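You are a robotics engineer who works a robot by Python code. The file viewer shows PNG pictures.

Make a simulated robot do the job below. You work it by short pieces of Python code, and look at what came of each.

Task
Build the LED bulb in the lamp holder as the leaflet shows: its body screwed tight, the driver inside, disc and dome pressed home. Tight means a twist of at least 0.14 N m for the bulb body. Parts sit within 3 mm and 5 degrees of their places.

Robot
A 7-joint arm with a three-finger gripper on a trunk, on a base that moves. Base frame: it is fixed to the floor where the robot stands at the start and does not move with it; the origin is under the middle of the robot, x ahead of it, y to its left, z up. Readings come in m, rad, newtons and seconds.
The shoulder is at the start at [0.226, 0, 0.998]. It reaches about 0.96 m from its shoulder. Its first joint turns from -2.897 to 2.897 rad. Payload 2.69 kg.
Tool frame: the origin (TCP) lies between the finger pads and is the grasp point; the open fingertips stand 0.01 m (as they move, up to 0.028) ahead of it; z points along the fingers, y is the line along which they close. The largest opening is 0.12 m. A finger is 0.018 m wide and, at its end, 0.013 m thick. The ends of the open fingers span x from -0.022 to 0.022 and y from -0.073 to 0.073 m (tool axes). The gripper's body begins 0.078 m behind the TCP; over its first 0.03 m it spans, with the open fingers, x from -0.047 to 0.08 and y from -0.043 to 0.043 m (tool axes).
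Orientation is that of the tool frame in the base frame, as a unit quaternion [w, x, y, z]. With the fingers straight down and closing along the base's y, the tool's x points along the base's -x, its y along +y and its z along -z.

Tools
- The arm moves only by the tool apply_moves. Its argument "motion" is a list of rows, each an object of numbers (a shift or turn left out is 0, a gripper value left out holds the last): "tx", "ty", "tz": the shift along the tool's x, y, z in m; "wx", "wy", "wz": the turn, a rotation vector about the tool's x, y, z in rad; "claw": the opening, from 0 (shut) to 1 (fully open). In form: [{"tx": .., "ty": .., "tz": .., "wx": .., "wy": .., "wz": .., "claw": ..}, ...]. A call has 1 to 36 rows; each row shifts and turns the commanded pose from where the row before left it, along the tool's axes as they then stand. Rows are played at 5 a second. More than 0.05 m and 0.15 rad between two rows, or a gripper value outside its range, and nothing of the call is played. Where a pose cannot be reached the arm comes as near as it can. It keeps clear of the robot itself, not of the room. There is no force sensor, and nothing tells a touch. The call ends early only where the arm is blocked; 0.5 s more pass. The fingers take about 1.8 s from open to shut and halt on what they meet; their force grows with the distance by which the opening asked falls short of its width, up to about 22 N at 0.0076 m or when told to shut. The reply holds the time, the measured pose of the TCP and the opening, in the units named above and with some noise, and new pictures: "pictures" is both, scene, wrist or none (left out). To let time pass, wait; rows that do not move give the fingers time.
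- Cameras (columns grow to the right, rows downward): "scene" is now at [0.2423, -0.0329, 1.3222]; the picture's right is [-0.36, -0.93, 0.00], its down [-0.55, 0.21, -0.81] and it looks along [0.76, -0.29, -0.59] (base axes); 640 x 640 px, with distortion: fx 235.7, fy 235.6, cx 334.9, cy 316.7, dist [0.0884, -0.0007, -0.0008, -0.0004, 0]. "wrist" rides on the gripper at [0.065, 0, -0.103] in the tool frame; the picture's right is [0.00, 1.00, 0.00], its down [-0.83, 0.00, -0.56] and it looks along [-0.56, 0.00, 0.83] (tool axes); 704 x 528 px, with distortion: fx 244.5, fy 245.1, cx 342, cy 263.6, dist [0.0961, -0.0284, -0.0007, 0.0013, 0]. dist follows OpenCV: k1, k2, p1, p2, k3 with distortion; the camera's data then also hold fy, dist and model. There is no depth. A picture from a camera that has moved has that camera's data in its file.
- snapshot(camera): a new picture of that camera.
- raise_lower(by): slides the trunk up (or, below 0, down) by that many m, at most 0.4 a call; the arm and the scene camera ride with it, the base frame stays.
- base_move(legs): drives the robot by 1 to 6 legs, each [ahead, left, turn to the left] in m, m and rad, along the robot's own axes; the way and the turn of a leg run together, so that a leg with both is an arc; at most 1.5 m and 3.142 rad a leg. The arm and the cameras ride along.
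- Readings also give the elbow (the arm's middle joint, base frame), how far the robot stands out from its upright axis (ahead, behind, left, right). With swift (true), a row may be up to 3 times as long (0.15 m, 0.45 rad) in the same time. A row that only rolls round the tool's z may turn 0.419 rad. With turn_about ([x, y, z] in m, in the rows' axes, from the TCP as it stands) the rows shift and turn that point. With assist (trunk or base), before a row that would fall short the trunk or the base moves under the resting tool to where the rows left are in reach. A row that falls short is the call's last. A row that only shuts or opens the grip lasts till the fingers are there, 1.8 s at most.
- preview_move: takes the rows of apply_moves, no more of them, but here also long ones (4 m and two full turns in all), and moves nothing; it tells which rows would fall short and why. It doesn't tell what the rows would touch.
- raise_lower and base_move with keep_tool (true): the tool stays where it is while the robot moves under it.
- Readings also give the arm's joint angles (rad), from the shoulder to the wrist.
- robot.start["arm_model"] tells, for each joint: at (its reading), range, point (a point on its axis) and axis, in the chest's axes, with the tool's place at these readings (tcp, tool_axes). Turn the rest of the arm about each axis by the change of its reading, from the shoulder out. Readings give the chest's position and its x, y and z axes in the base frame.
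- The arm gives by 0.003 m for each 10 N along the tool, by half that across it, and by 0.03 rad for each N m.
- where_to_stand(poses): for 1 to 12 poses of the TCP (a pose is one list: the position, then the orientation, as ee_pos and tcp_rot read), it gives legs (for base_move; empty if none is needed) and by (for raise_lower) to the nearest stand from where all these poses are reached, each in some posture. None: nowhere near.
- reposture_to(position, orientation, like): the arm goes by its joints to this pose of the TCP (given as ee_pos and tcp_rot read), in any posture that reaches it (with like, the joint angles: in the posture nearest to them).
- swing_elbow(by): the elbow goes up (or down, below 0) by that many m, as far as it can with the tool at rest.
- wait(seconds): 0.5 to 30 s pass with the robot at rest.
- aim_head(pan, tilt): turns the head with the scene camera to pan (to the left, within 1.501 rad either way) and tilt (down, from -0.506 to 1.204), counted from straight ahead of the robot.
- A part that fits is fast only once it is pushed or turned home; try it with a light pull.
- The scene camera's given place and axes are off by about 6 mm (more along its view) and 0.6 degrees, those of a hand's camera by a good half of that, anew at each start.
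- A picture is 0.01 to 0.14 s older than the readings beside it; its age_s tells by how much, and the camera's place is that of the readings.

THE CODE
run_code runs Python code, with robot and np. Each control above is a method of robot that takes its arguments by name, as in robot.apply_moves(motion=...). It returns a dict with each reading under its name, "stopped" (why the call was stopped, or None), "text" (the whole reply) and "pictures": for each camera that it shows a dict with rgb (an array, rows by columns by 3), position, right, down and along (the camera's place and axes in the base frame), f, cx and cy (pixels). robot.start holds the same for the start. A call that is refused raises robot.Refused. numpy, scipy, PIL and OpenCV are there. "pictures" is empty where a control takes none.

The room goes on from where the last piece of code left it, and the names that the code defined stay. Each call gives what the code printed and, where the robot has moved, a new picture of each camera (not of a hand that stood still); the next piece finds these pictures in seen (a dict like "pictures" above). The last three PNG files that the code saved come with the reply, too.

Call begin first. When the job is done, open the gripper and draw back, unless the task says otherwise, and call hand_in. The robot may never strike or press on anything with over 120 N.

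Request:
begin()

```text
The code runs in /workdir/runs/start0.
time_s: 0.0
ee_pos: [0.4641, 0.1791, 1.0516]
tcp_rot: [0.0, 0.0, 1.0, 0.0]
finger_gap: 0.12
joint angles: [-1.778, 1.862, 0.845, 2.115, -2.248, -1.977, -0.593]
elbow: [0.1805, 0.3331, 1.1244]
trunk travel left (down, up): [-0.575, 0.038]
robot x, y, heading: [-0.0013, 0.001, -0.002]
stands out: [0.515, 0.306, 0.413, 0.306]
chest position: [0.1261, -0.0001, 0.998]
chest axes: [[1.0, 0.0, 0.0], [0.0, 1.0, 0.0], [0.0, 0.0, 1.0]]
head pan, tilt: [-0.365, 0.625]
at 0 s; pictures: scene, wrist
```

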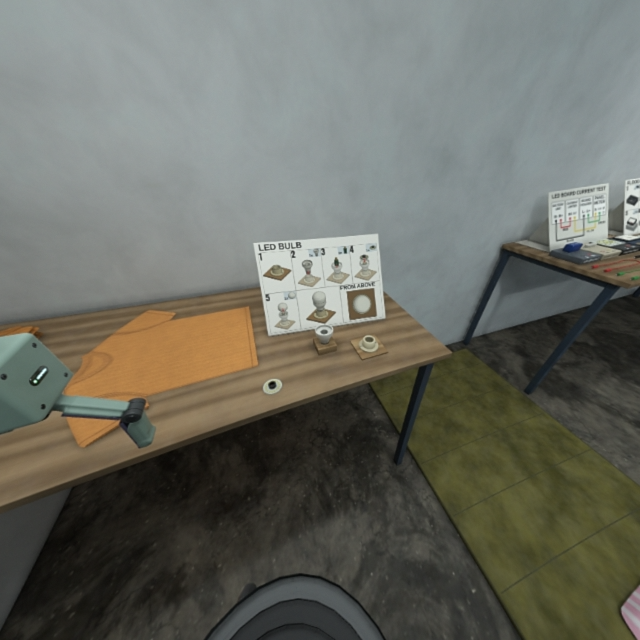

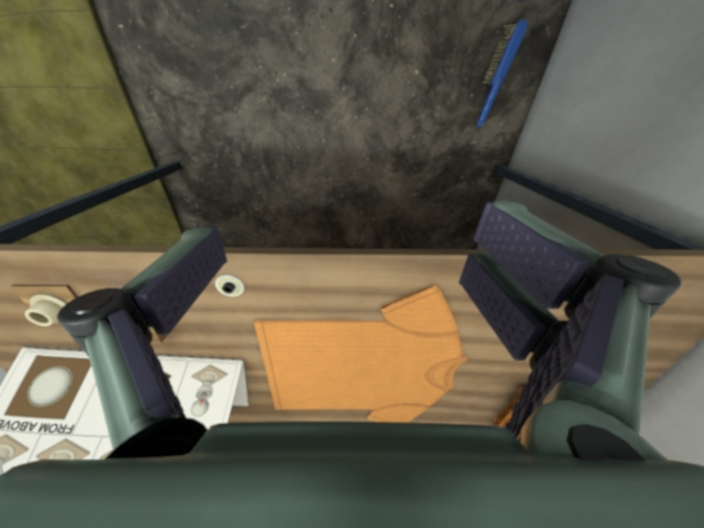

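```python
import numpy as np, cv2
from PIL import Image
s=robot.start
for k,v in s.items():
    if k not in('pictures',): print(k,v)
for c,p in s['pictures'].items():
    print(c,{k:v for k,v in p.items() if k!='rgb'})
im=Image.fromarray(s['pictures']['scene']['rgb'])
im.crop((240,220,420,410)).resize((1080,1140),Image.LANCZOS).save('a.png')
```

```text
stopped None
text time_s: 0.0
ee_pos: [0.4641, 0.1791, 1.0516]
tcp_rot: [0.0, 0.0, 1.0, 0.0]
finger_gap: 0.12
joint angles: [-1.778, 1.862, 0.845, 2.115, -2.248, -1.977, -0.593]
elbow: [0.1805, 0.3331, 1.1244]
trunk travel left (down, up): [-0.575, 0.038]
robot x, y, heading: [-0.0013, 0.001, -0.002]
stands out: [0.515, 0.306, 0.413, 0.306]
chest position: [0.1261, -0.0001, 0.998]
chest axes: [[1.0, 0.0, 0.0], [0.0, 1.0, 0.0], [0.0, 0.0, 1.0]]
head pan, tilt: [-0.365, 0.625]
time_s 0.0
ee_pos [0.4641, 0.1791, 1.0516]
tcp_rot [0.0, 0.0, 1.0, 0.0]
finger_gap 0.12
joint angles [-1.778, 1.862, 0.845, 2.115, -2.248, -1.977, -0.593]
elbow [0.1805, 0.3331, 1.1244]
trunk travel left (down, up) [-0.575, 0.038]
robot x, y, heading [-0.0013, 0.001, -0.002]
stands out [0.515, 0.306, 0.413, 0.306]
chest position [0.1261, -0.0001, 0.998]
chest axes [[1.0, 0.0, 0.0], [0.0, 1.0, 0.0], [0.0, 0.0, 1.0]]
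head pan, tilt [-0.365, 0.625]
arm_model {'at': [-1.77884, 1.86227, 0.84404, 2.11516, -2.24764, -1.97746, -0.59271], 'range': [[-2.86234, 2.86234], [-1.15192, 2.16421], [-2.56563, 2.56563], [0.03491, 2.56563], [-2.86234, 2.86234], [-2.00713, 2.00713], [-3.00197, 3.00197]], 'point': [[0.1, 0.0, 0.1], [0.1, 0.0, 0.0], [0.0786, 0.1012, 0.031], [0.0559, 0.3362, 0.1259], [0.1518, 0.3048, 0.1918], [0.3383, 0.1792, 0.2887], [0.3383, 0.1792, 0.2187]], 'axis': [[0.0, 0.0, -1.0], [0.9784, 0.2066, 0.0], [-0.1979, 0.9372, 0.2874], [0.6058, 0.3474, -0.7158], [0.7617, -0.513, 0.3957], [-0.5585, -0.8295, -0.0003], [0.0003, 0.0001, -1.0]], 'slides': [False, False, False, False, False, False, False], 'tcp': [0.3384, 0.1793, 0.0533], 'tool_axes': [[-1.0, -0.0001, -0.0003], [-0.0001, 1.0, 0.0001], [0.0003, 0.0001, -1.0]]}
scene {'position': array([ 0.2423, -0.0329,  1.3222]), 'right': array([-0.3562, -0.9344,  0.    ]), 'down': array([-0.5467,  0.2084, -0.811 ]), 'along': array([ 0.7578, -0.2889, -0.5851]), 'f': 235.7, 'cx': 334.9, 'cy': 316.7, 'fy': 235.6, 'dist': array([ 0.0884, -0.0007, -0.0008, -0.0004,  0.    ]), 'model': 'radial', 'age_s': 0.095}
wrist {'position': array([0.3991, 0.1795, 1.1541]), 'right': array([-5.2e-03,  1.0e+00,  7.0e-04]), 'down': array([0.831 , 0.004 , 0.5562]), 'along': array([ 0.5562,  0.0035, -0.831 ]), 'f': 244.5, 'cx': 342.0, 'cy': 263.6, 'fy': 245.1, 'dist': array([ 0.0961, -0.0284, -0.0007,  0.0013,  0.    ]), 'model': 'radial', 'age_s': 0.085}
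at 0 s; pictures: a.png
```

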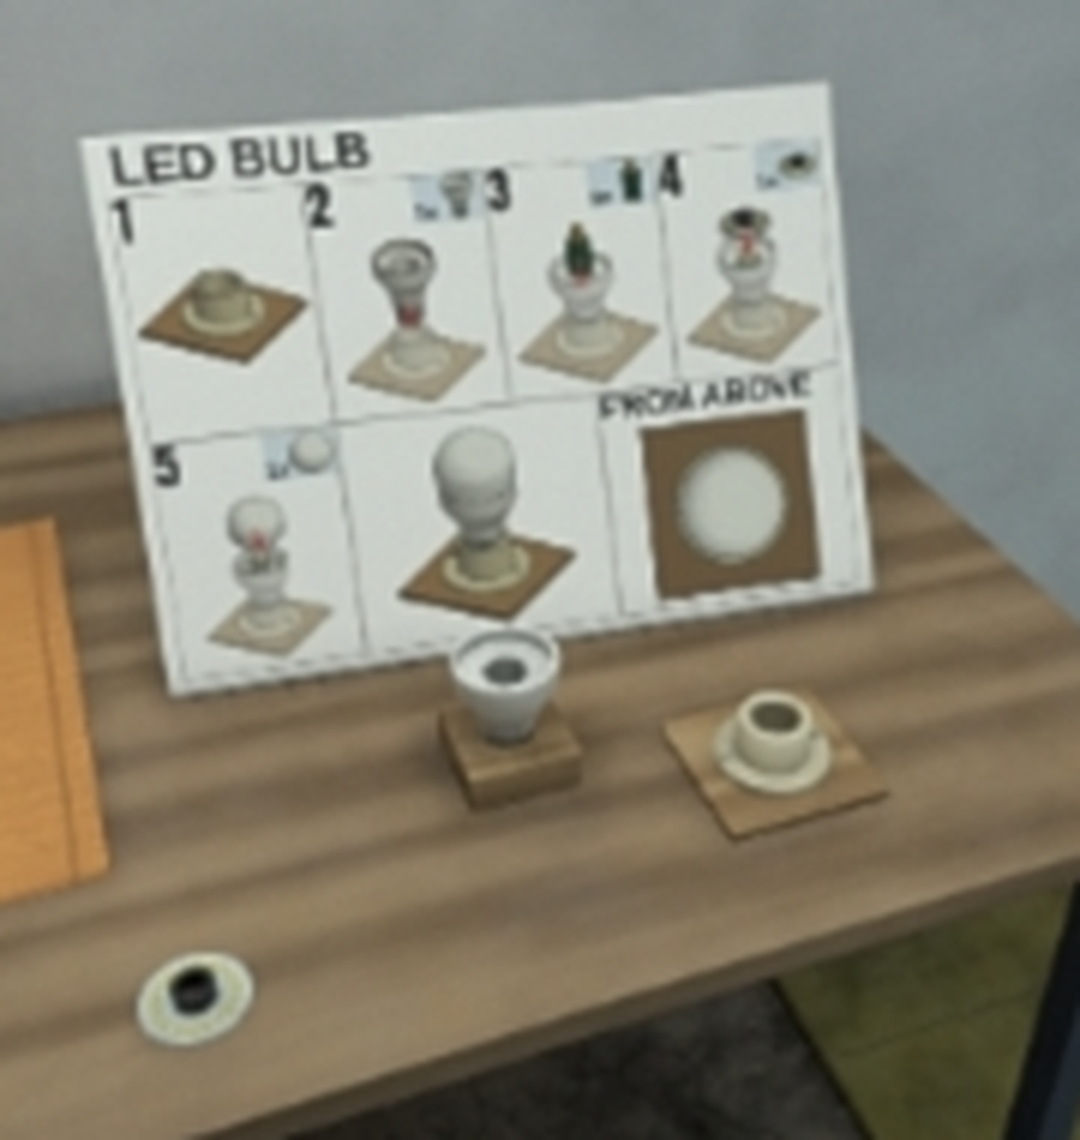

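```python
ims=[]
for pan,tilt in [(0.5,0.6),(-1.1,0.5),(1.3,0.5)]:
    r=robot.aim_head(pan=pan,tilt=tilt)
    p=r['pictures']['scene']
    Image.fromarray(p['rgb']).resize((1024,1024),Image.LANCZOS).save(f'h{len(ims)}.png'); ims.append(p)
    print(r['text'])
```

```text
time_s: 1.6
ee_pos: [0.4641, 0.1791, 1.0516]
tcp_rot: [0.0, 0.0, 1.0, 0.0]
finger_gap: 0.12
joint angles: [-1.778, 1.862, 0.845, 2.115, -2.248, -1.977, -0.593]
elbow: [0.1805, 0.3331, 1.1244]
trunk travel left (down, up): [-0.575, 0.038]
robot x, y, heading: [-0.0013, 0.001, -0.002]
stands out: [0.515, 0.306, 0.413, 0.306]
chest position: [0.1261, -0.0001, 0.998]
chest axes: [[1.0, 0.0, 0.0], [0.0, 1.0, 0.0], [0.0, 0.0, 1.0]]
head pan, tilt: [0.499, 0.599]
time_s: 3.6
ee_pos: [0.4641, 0.1791, 1.0516]
tcp_rot: [0.0, 0.0, 1.0, 0.0]
finger_gap: 0.12
joint angles: [-1.778, 1.862, 0.845, 2.115, -2.248, -1.977, -0.593]
elbow: [0.1805, 0.3331, 1.1244]
trunk travel left (down, up): [-0.575, 0.038]
robot x, y, heading: [-0.0013, 0.001, -0.002]
stands out: [0.515, 0.306, 0.413, 0.306]
chest position: [0.1261, -0.0001, 0.998]
chest axes: [[1.0, 0.0, 0.0], [0.0, 1.0, 0.0], [0.0, 0.0, 1.0]]
head pan, tilt: [-1.1, 0.499]
time_s: 6.2
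ee_pos: [0.4641, 0.1791, 1.0515]
tcp_rot: [0.0, 0.0, 1.0, 0.0]
finger_gap: 0.12
joint angles: [-1.778, 1.862, 0.845, 2.115, -2.248, -1.977, -0.593]
elbow: [0.1805, 0.3331, 1.1244]
trunk travel left (down, up): [-0.575, 0.038]
robot x, y, heading: [-0.0013, 0.001, -0.002]
stands out: [0.515, 0.306, 0.413, 0.306]
chest position: [0.1261, -0.0001, 0.998]
chest axes: [[1.0, 0.0, 0.0], [0.0, 1.0, 0.0], [0.0, 0.0, 1.0]]
head pan, tilt: [1.299, 0.499]
at 6 s; pictures: scene, wrist, h0.png, h1.png, h2.png
```

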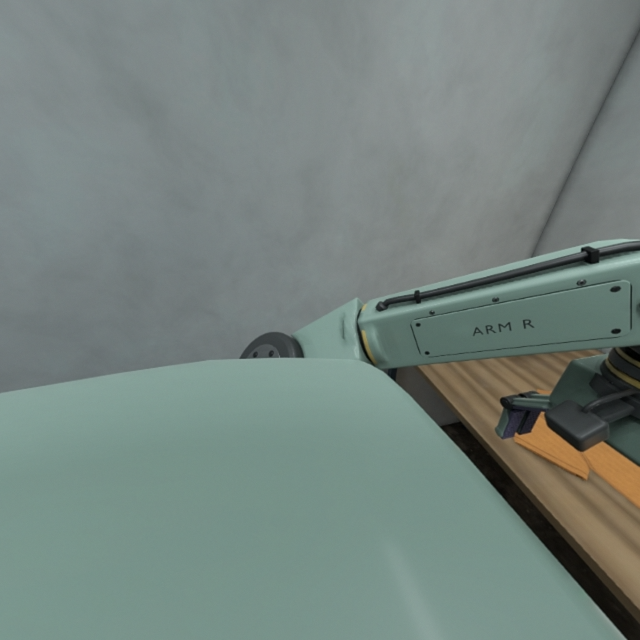

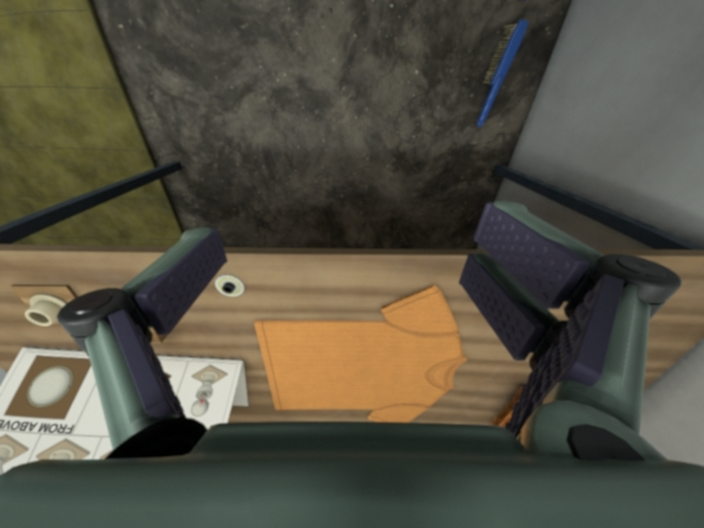

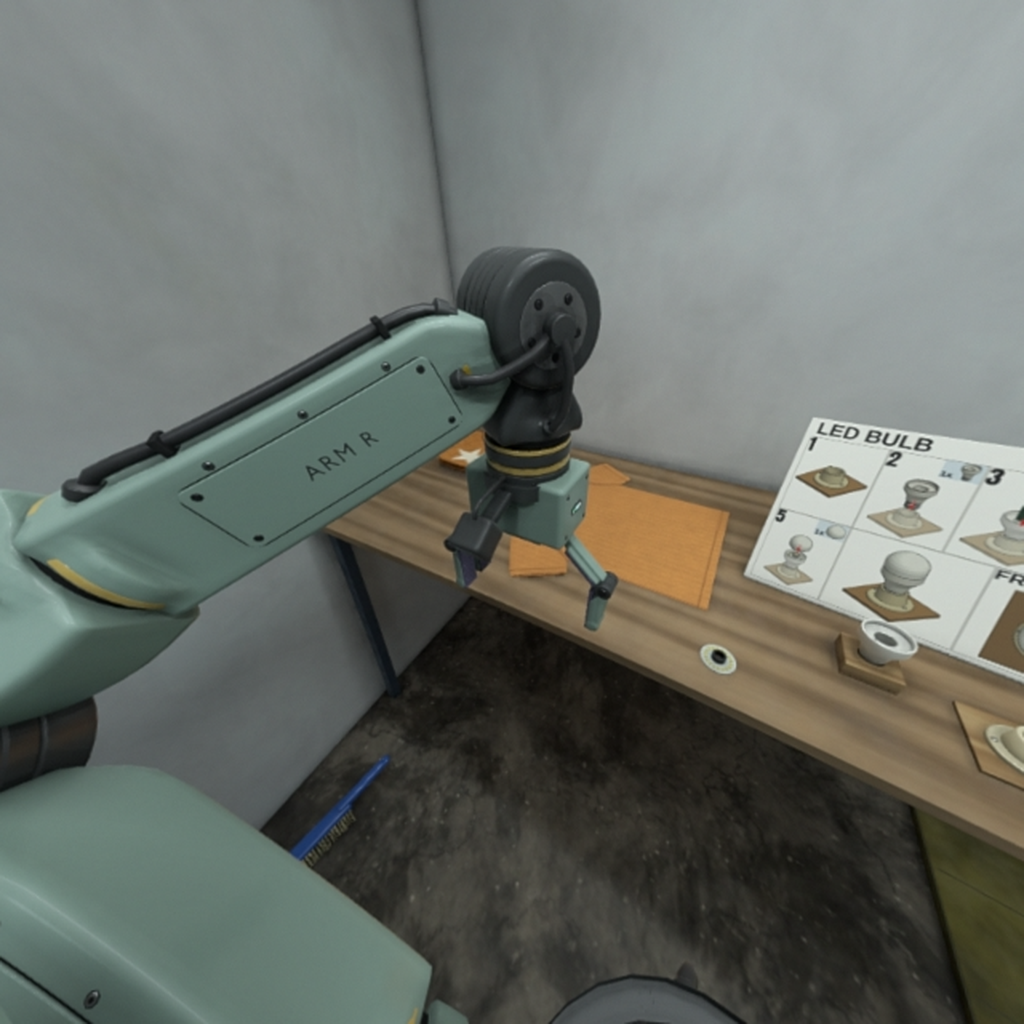

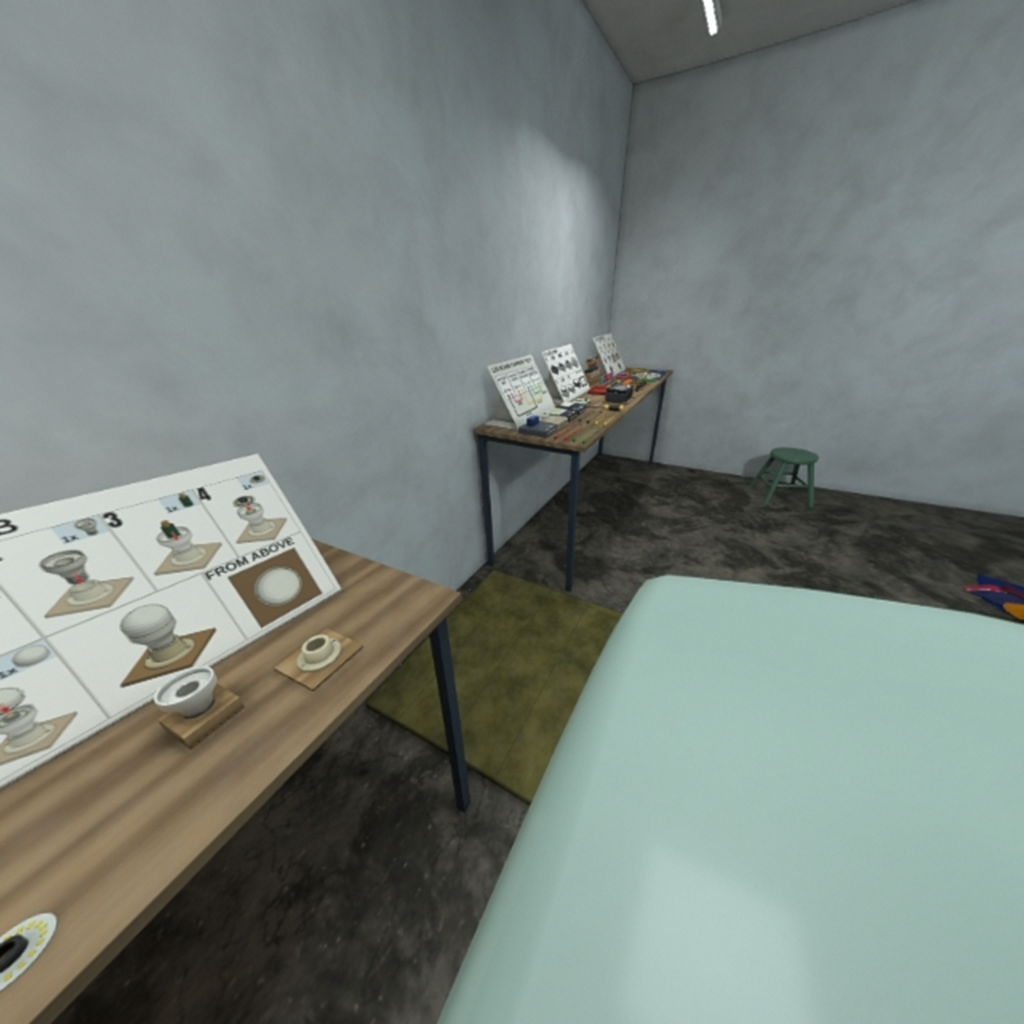

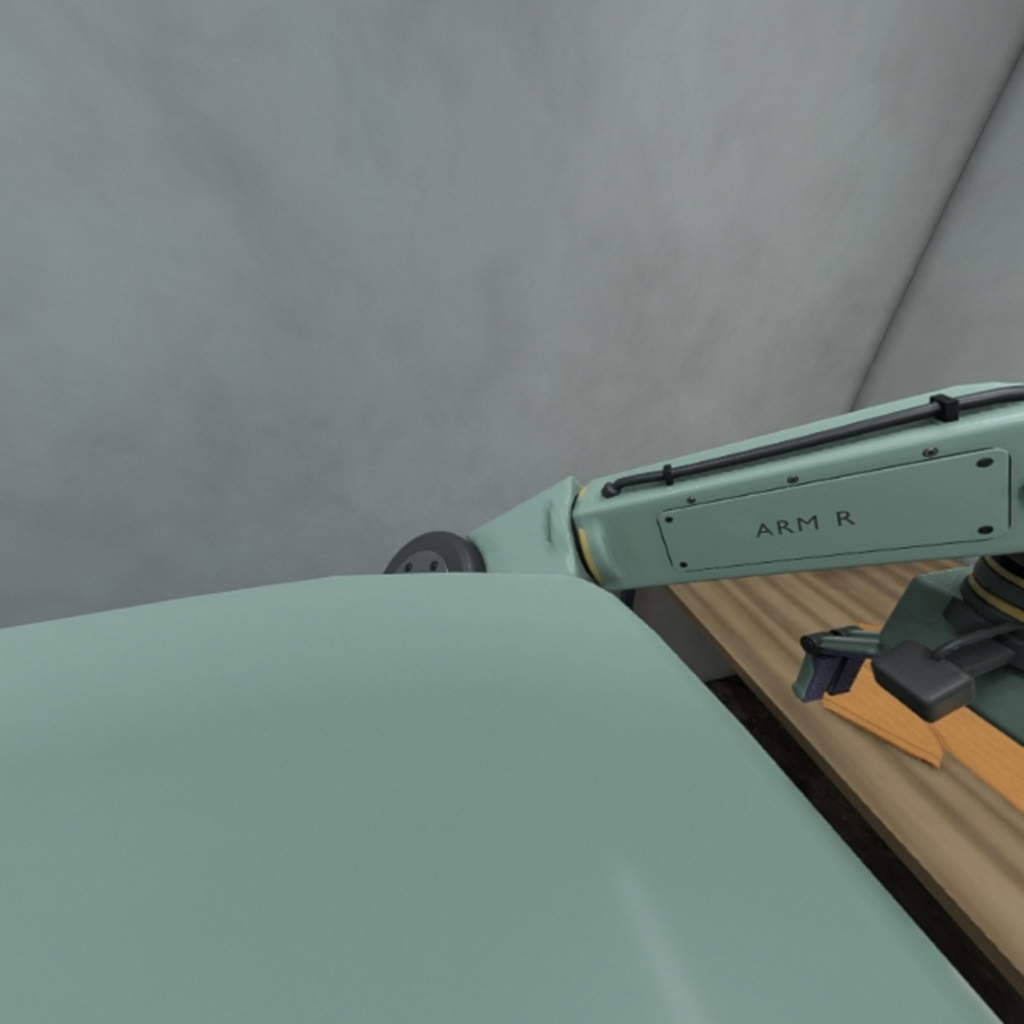

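```python
from scipy.spatial.transform import Rotation as Rot
def K(p): return np.array([[p['f'],0,p['cx']],[0,p['fy'],p['cy']],[0,0,1.]])
def Rc(p): return np.array([p['right'],p['down'],p['along']]).T
def ray(p,u,v):
    x=cv2.undistortPointsIter(np.array([[[u,v]]],float),K(p),np.array(p['dist'],float),None,None,(3,100,1e-9))[0,0]
    d=Rc(p)@np.array([x[0],x[1],1]); return np.array(p['position']),d/np.linalg.norm(d)
def onz(p,u,v,z):
    o,d=ray(p,u,v); return o+d*(z-o[2])/d[2]
def proj(p,X):
    X=np.atleast_2d(X); Y=(X-p['position'])@Rc(p)
    return cv2.projectPoints(Y,np.zeros(3),np.zeros(3),K(p),np.array(p['dist'],float))[0][:,0]
def tri(obs):
    A=np.zeros((3,3));b=np.zeros(3)
    for p,u,v in obs:
        o,d=ray(p,u,v);M=np.eye(3)-np.outer(d,d);A+=M;b+=M@o
    X=np.linalg.solve(A,b)
    return X,[np.round(proj(p,X)[0]-[u,v],1) for p,u,v in obs]
def crop(p,box,name,sc=6,grid=True):
    x0,y0,x1,y1=box
    im=np.array(Image.fromarray(p['rgb']).crop(box).resize(((x1-x0)*sc,(y1-y0)*sc),Image.BICUBIC))
    if grid:
        st=10 if sc>=6 else (20 if sc>=3 else 50)
        for x in range((x0//st+1)*st,x1,st):
            X=int((x-x0+.5)*sc); cv2.line(im,(X,0),(X,8),(255,255,0),1); cv2.putText(im,str(x),(X-12,20),0,.4,(255,255,0),1)
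        for y in range((y0//st+1)*st,y1,st):
            Y=int((y-y0+.5)*sc); cv2.line(im,(0,Y),(8,Y),(255,255,0),1); cv2.putText(im,str(y),(10,Y+4),0,.4,(255,255,0),1)
    Image.fromarray(im).save(name)
S0=s['pictures']['scene'];W0=s['pictures']['wrist']
print(tri([(S0,272.5,386.5),(W0,229.5,286)]))
print(tri([(S0,369,340),(W0,40,316)]))
for z in (0.72,0.75,0.78):
    print(z,onz(S0,452,352,z),onz(S0,0,503,z),onz(S0,385,293,z))
r=robot.aim_head(pan=0.0,tilt=0.6)
crop(ims[0],(250,250,640,500),'a.png',3)
crop(ims[1],(280,190,440,300),'b.png',7)
```

```text
(array([ 0.68326939, -0.02271928,  0.80041749]), [array([-0.1, -0.7]), array([ 0.1, -1.1])])
(array([ 0.72173175, -0.32896439,  0.8341207 ]), [array([-0. , -0.1]), array([ 0. , -0.3])])
0.72 [ 0.67365594 -0.64231368  0.72      ] [0.67737252 0.49131552 0.72      ] [ 1.12317176 -0.63926858  0.72      ]
0.75 [ 0.65216694 -0.61195431  0.75      ] [0.65569837 0.4652005  0.75      ] [ 1.07928908 -0.60906091  0.75      ]
0.78 [ 0.63067794 -0.58159494  0.78      ] [0.63402421 0.43908548 0.78      ] [ 1.03540639 -0.57885324  0.78      ]
at 8 s; pictures: scene, wrist, a.png, b.png
```

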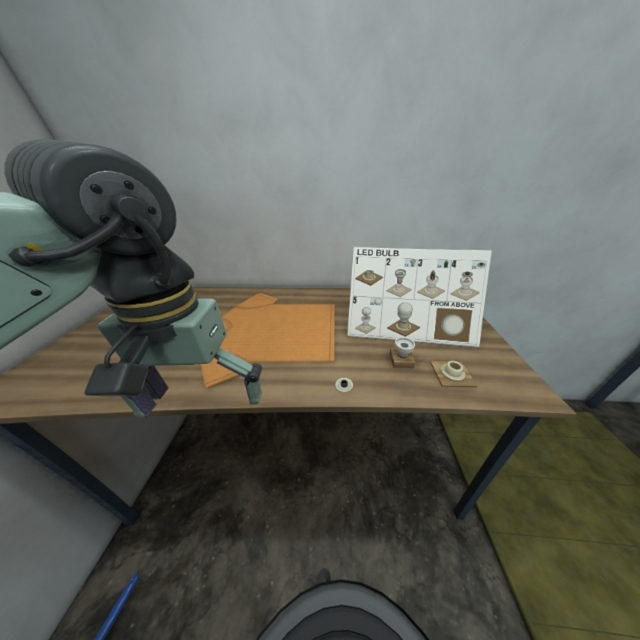

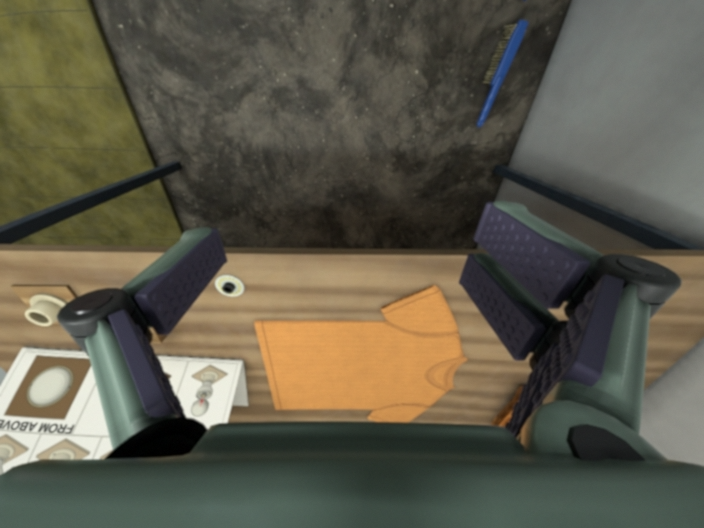

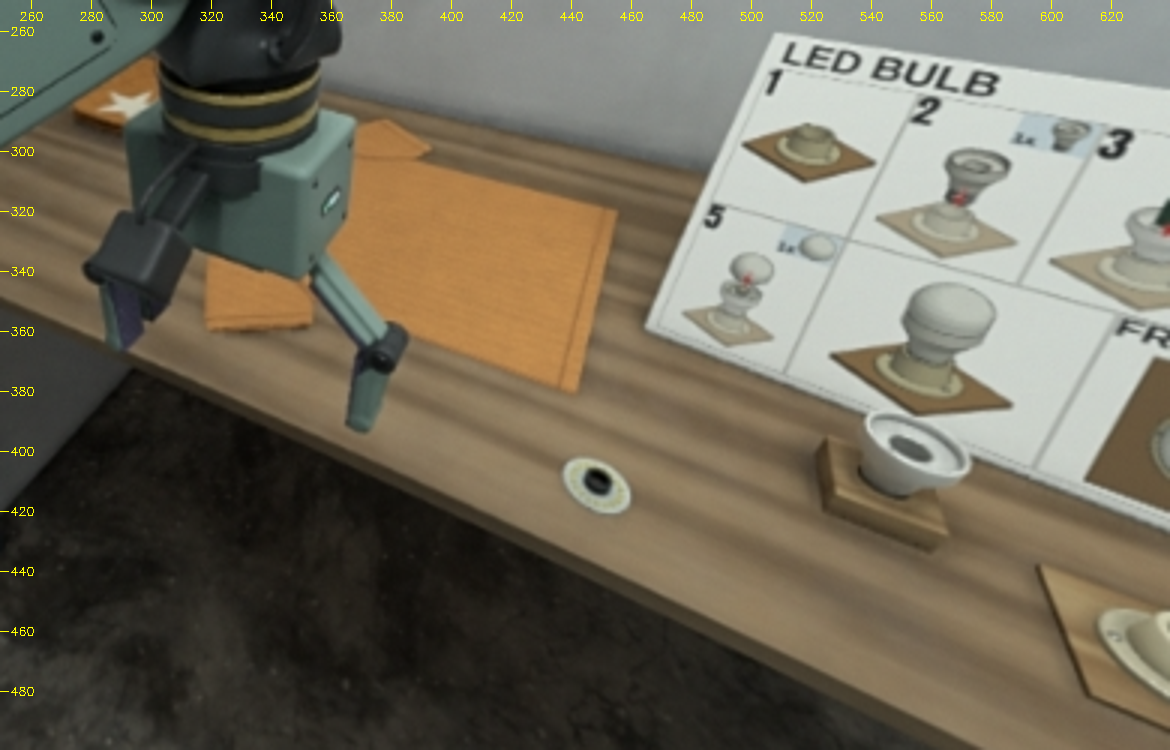

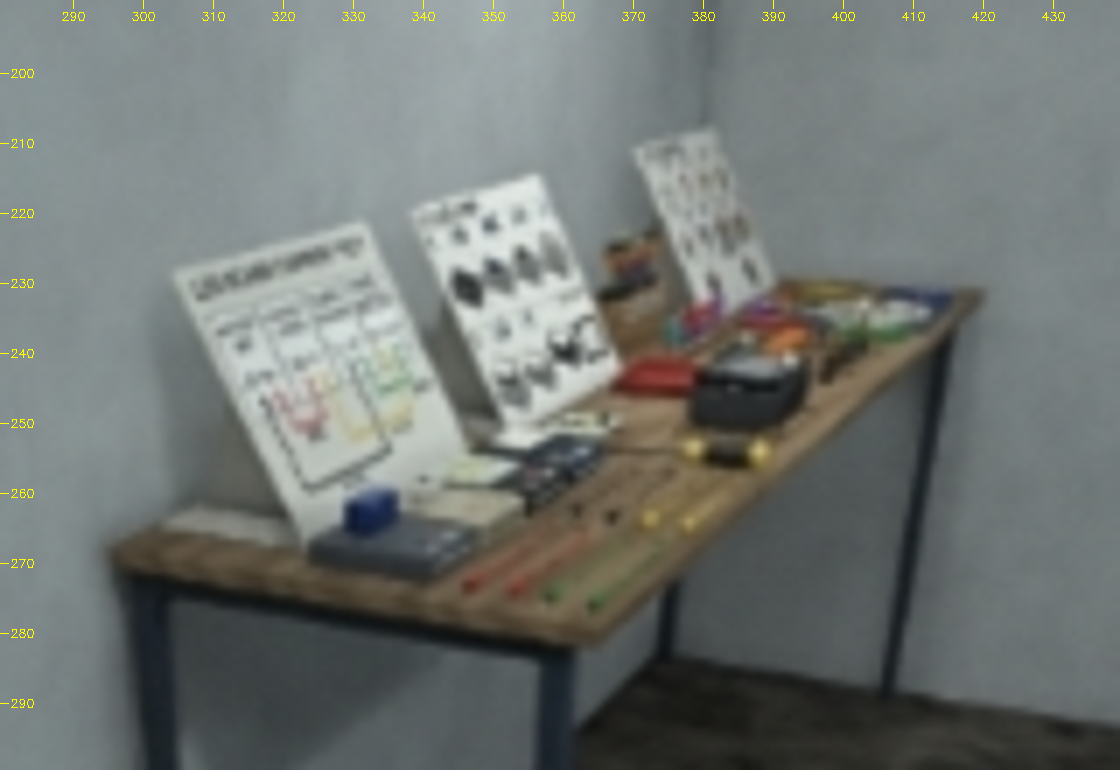

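```python
ST={'r':r}
def q2R(q): return Rot.from_quat([q[1],q[2],q[3],q[0]]).as_matrix()
def R2q(R):
    q=Rot.from_matrix(R).as_quat(); return [float(q[3]),float(q[0]),float(q[1]),float(q[2])]
def cur():
    r=ST['r']; return np.array(r['ee_pos']),q2R(r['tcp_rot'])
def show(r=None):
    r=r or ST['r']; p=np.array(r['ee_pos']);R=q2R(r['tcp_rot'])
    print('t',r['time_s'],'pos',p,'z',R[:,2].round(3),'x',R[:,0].round(3),'gap',r['finger_gap'],'q',r['joint angles'],'stop',r['stopped'])
def rows_to(p0,R0,p1,R1,step=0.03,rstep=0.12,claw=None):
    rv=Rot.from_matrix(R0.T@R1).as_rotvec()
    n=max(1,int(np.ceil(np.linalg.norm(p1-p0)/step)),int(np.ceil(np.linalg.norm(rv)/rstep)))
    rows=[];R=R0.copy()
    for i in range(n):
        t=R.T@((p1-p0)/n);w=rv/n
        d=dict(tx=float(t[0]),ty=float(t[1]),tz=float(t[2]),wx=float(w[0]),wy=float(w[1]),wz=float(w[2]))
        if claw is not None:d['claw']=claw
        rows.append(d);R=R@Rot.from_rotvec(w).as_matrix()
    return rows
def play(rows,pictures=None,**kw):
    for i in range(0,len(rows),36):
        a=dict(motion=rows[i:i+36],**kw)
        if pictures and i+36>=len(rows): a['pictures']=pictures
        r=robot.apply_moves(**a);ST['r']=r
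        if r['stopped']: print('STOPPED',r['stopped']);break
    return r
def moveto(p1,R1=None,step=0.03,rstep=0.12,claw=None,pictures=None,**kw):
    p0,R0=cur()
    if R1 is None:R1=R0
    return play(rows_to(p0,R0,np.array(p1,float),R1,step,rstep,claw),pictures,**kw)
DOWN=np.array([[-1.,0,0],[0,1,0],[0,0,-1]])
def Rz(a): return Rot.from_rotvec([0,0,a]).as_matrix()
def Ry(a): return Rot.from_rotvec([0,a,0]).as_matrix()
def Rx(a): return Rot.from_rotvec([a,0,0]).as_matrix()
S1=r['pictures']['scene']
for uv in [(348,337),(480,347)]: print(onz(S1,*uv,0.795))
print(tri([(S0,253,242),(ims[0],508,261)]))
p0,R0=cur()
print(robot.preview_move(motion=rows_to(p0,R0,np.array([0.62,-0.15,1.05]),DOWN))['text'])
```

```text
[ 0.89502744 -0.045562    0.795     ]
[ 0.84712037 -0.47199734  0.795     ]
(array([ 0.99580888, -0.05820714,  1.08168753]), [array([0.1, 0.5]), array([ 0.2, -0.5])])
every row is in reach
at 8 s; pictures: scene, wrist
```

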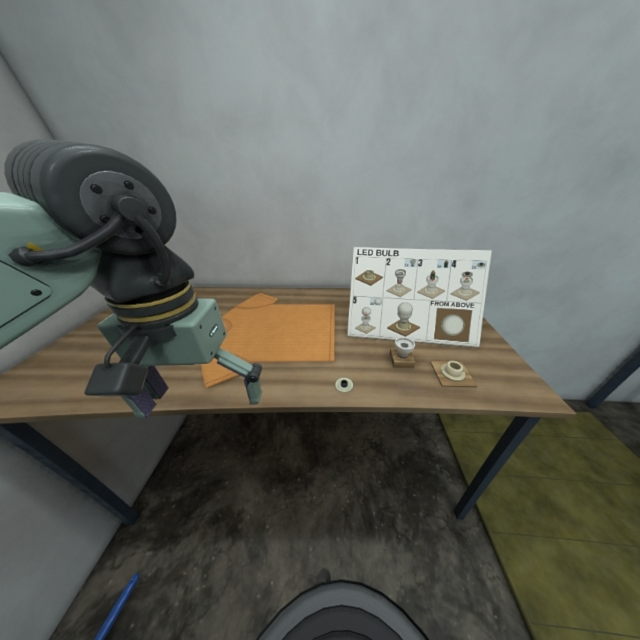

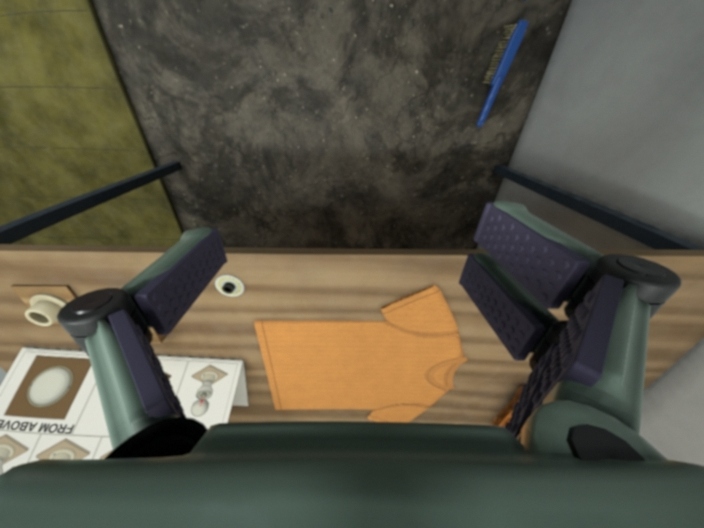

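```python
r=moveto([0.68,-0.22,1.0],Ry(-0.5)@DOWN,pictures='both');show()
W1=r['pictures']['wrist']
Image.fromarray(W1['rgb'][::-1,::-1]).resize((1408,1056),Image.LANCZOS).save('a.png')
```

```text
t 11.8 pos [ 0.6811 -0.2194  0.9985] z [ 0.477  0.003 -0.879] x [-0.879 -0.003 -0.477] gap 0.12 q [-0.518, 1.951, 1.244, 1.97, -1.552, -1.677, -1.494] stop None
at 12 s; pictures: scene, wrist, a.png
```

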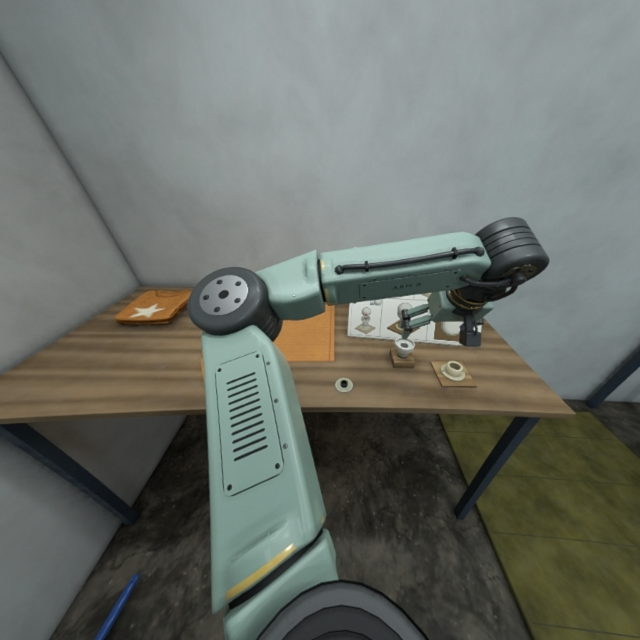

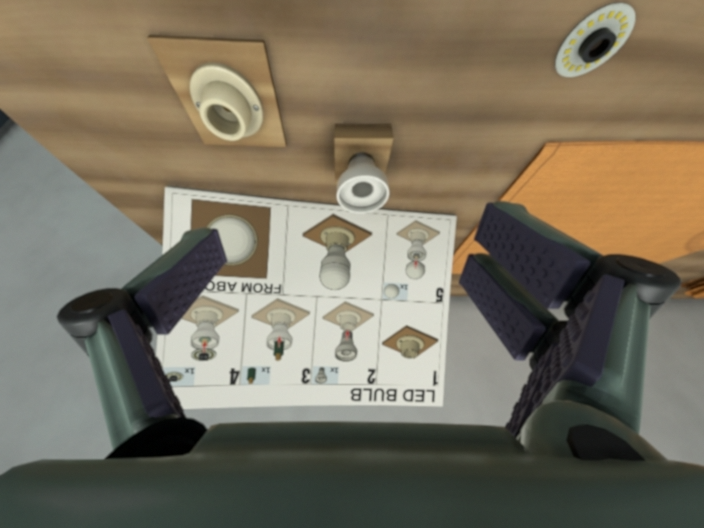

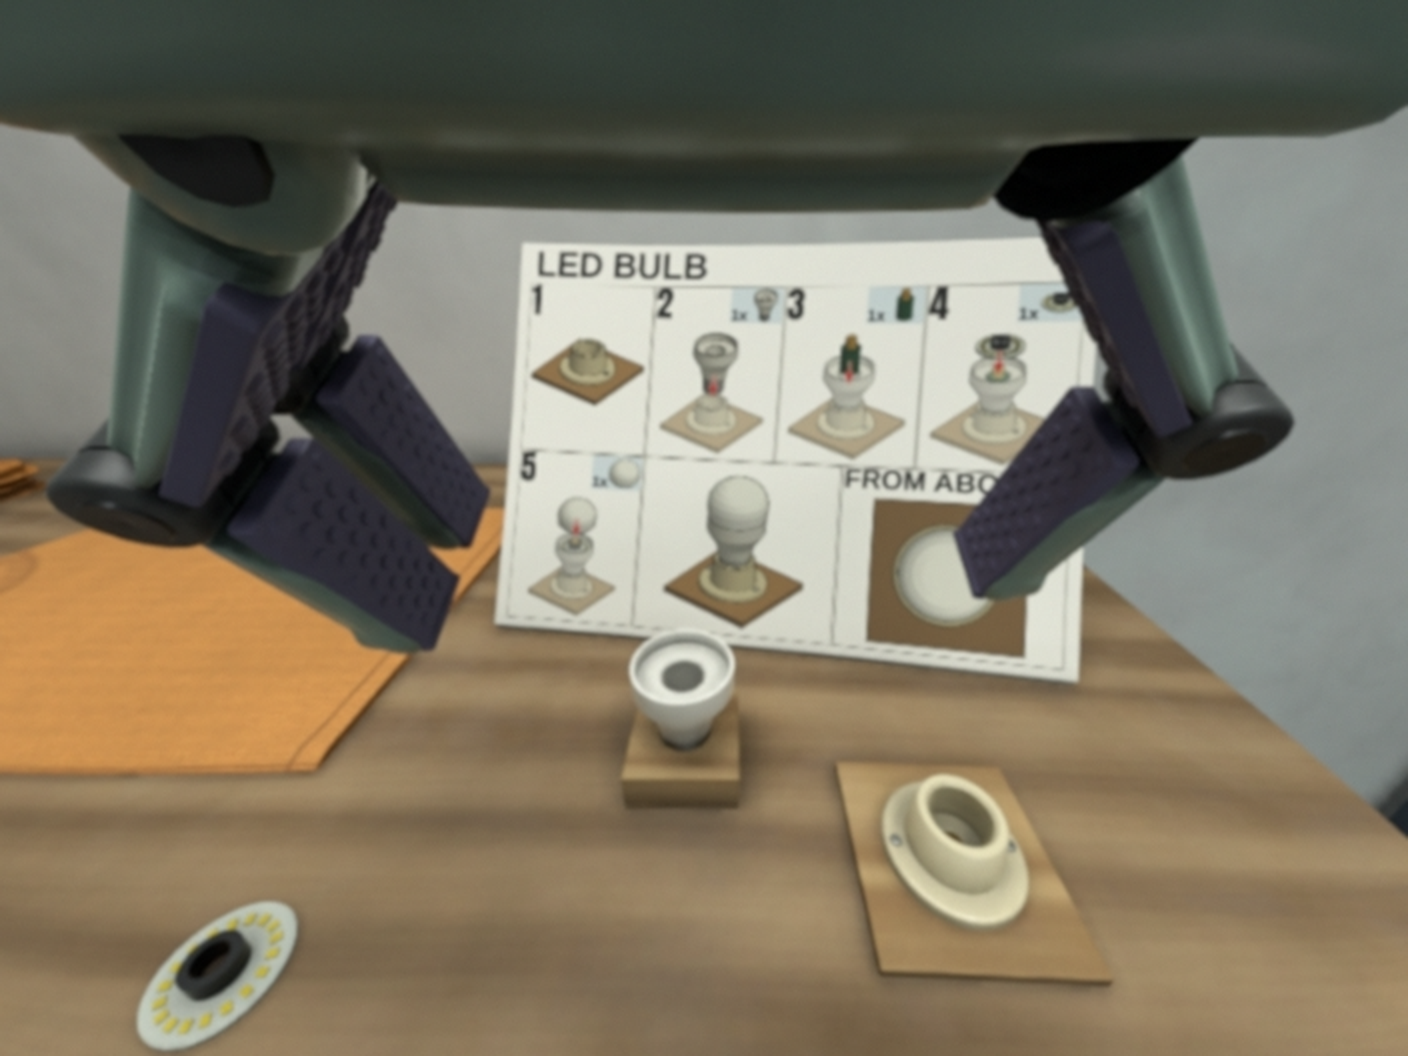

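```python
r=moveto([0.80,-0.29,1.02],Ry(-0.75)@DOWN,pictures='both');show()
W2=r['pictures']['wrist']
Image.fromarray(W2['rgb'][::-1,::-1]).resize((1760,1320),Image.LANCZOS).save('a.png')
```

```text
t 13.2 pos [ 0.7999 -0.2902  1.0219] z [ 0.681 -0.001 -0.732] x [-0.732 -0.003 -0.681] gap 0.12 q [-0.271, 1.918, 1.379, 1.648, -1.194, -1.593, -1.372] stop None
at 13 s; pictures: scene, wrist, a.png
```

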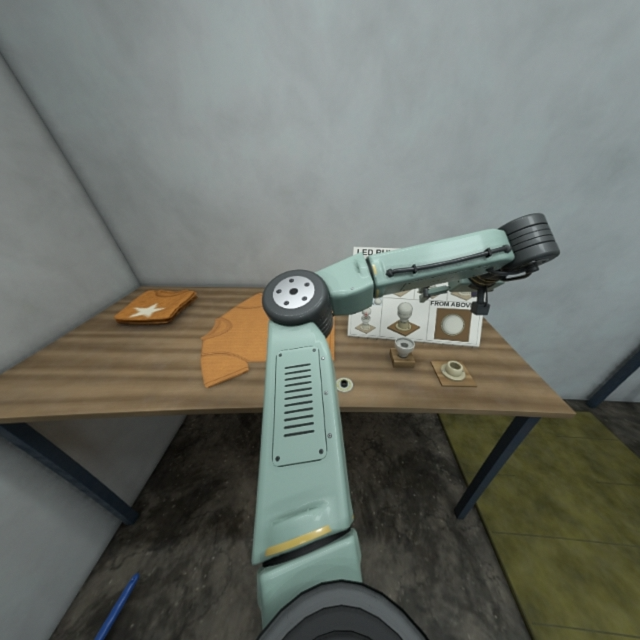

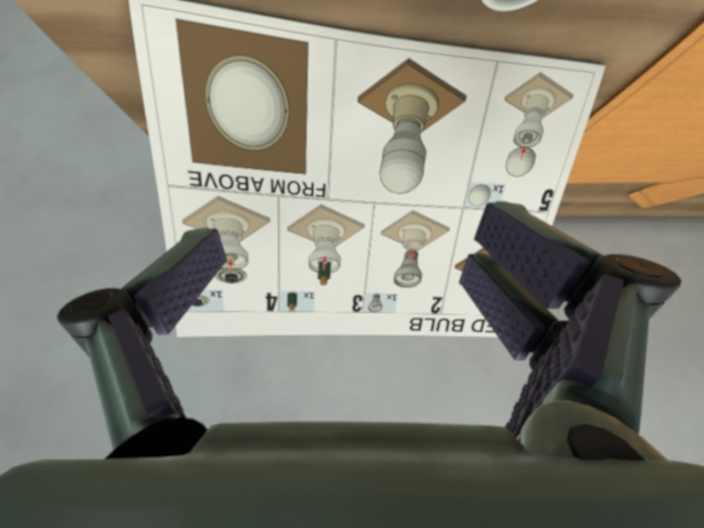

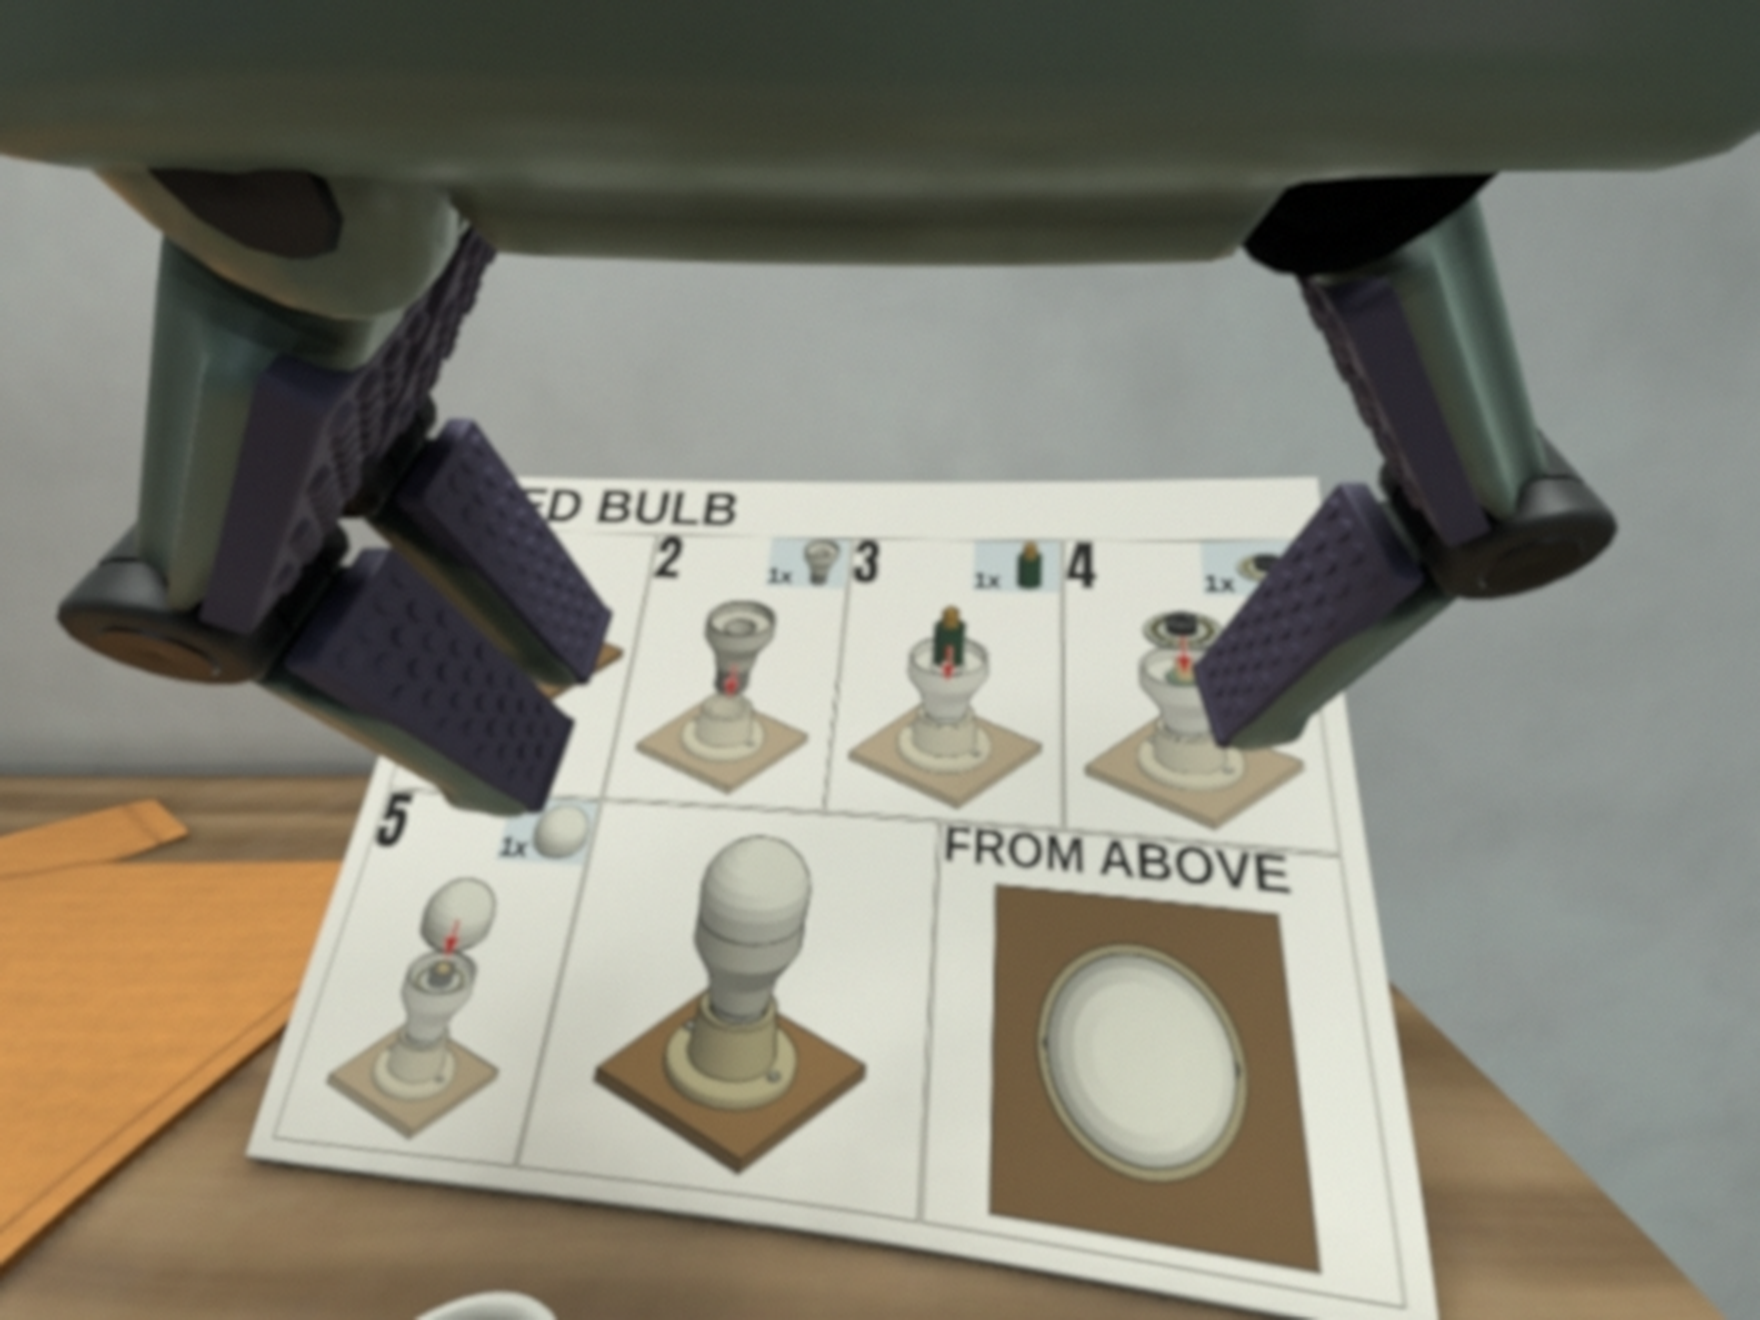

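```python
r=moveto([0.62,-0.15,1.05],DOWN);r=moveto([0.464,0.179,1.05],DOWN);show()
r=robot.aim_head(pan=-0.3,tilt=0.4)
r=robot.base_move(legs=[[0,0,-1.7]]);ST['r']=r;print(r['text'])
A=r['pictures']['scene'];Image.fromarray(A['rgb']).resize((1280,1280),Image.LANCZOS).save('a.png')
r=robot.aim_head(pan=-1.3,tilt=0.3);ST['r']=r
B=r['pictures']['scene'];Image.fromarray(B['rgb']).resize((1280,1280),Image.LANCZOS).save('b.png')
```

```text
t 18.4 pos [0.4648 0.1791 1.0529] z [-0.004  0.004 -1.   ] x [-1.     0.004  0.004] gap 0.12 q [-1.819, 1.916, 0.866, 2.108, -2.269, -1.934, -0.545] stop None
time_s: 24.0
ee_pos: [0.1245, -0.4832, 1.0535]
tcp_rot: [0.001, 0.748, 0.663, 0.006]
finger_gap: 0.12
joint angles: [-1.817, 1.92, 0.867, 2.108, -2.269, -1.936, -0.548]
elbow: [0.3065, -0.2091, 1.1422]
trunk travel left (down, up): [-0.575, 0.038]
robot x, y, heading: [0.0005, 0.0009, -1.694]
stands out: [0.517, 0.306, 0.404, 0.306]
chest position: [-0.0155, -0.1254, 0.9969]
chest axes: [[-0.116, -0.9932, 0.0], [0.9932, -0.116, 0.0001], [-0.0001, 0.0, 1.0]]
head pan, tilt: [-0.3, 0.4]
at 26 s; pictures: scene, wrist, a.png, b.png
```

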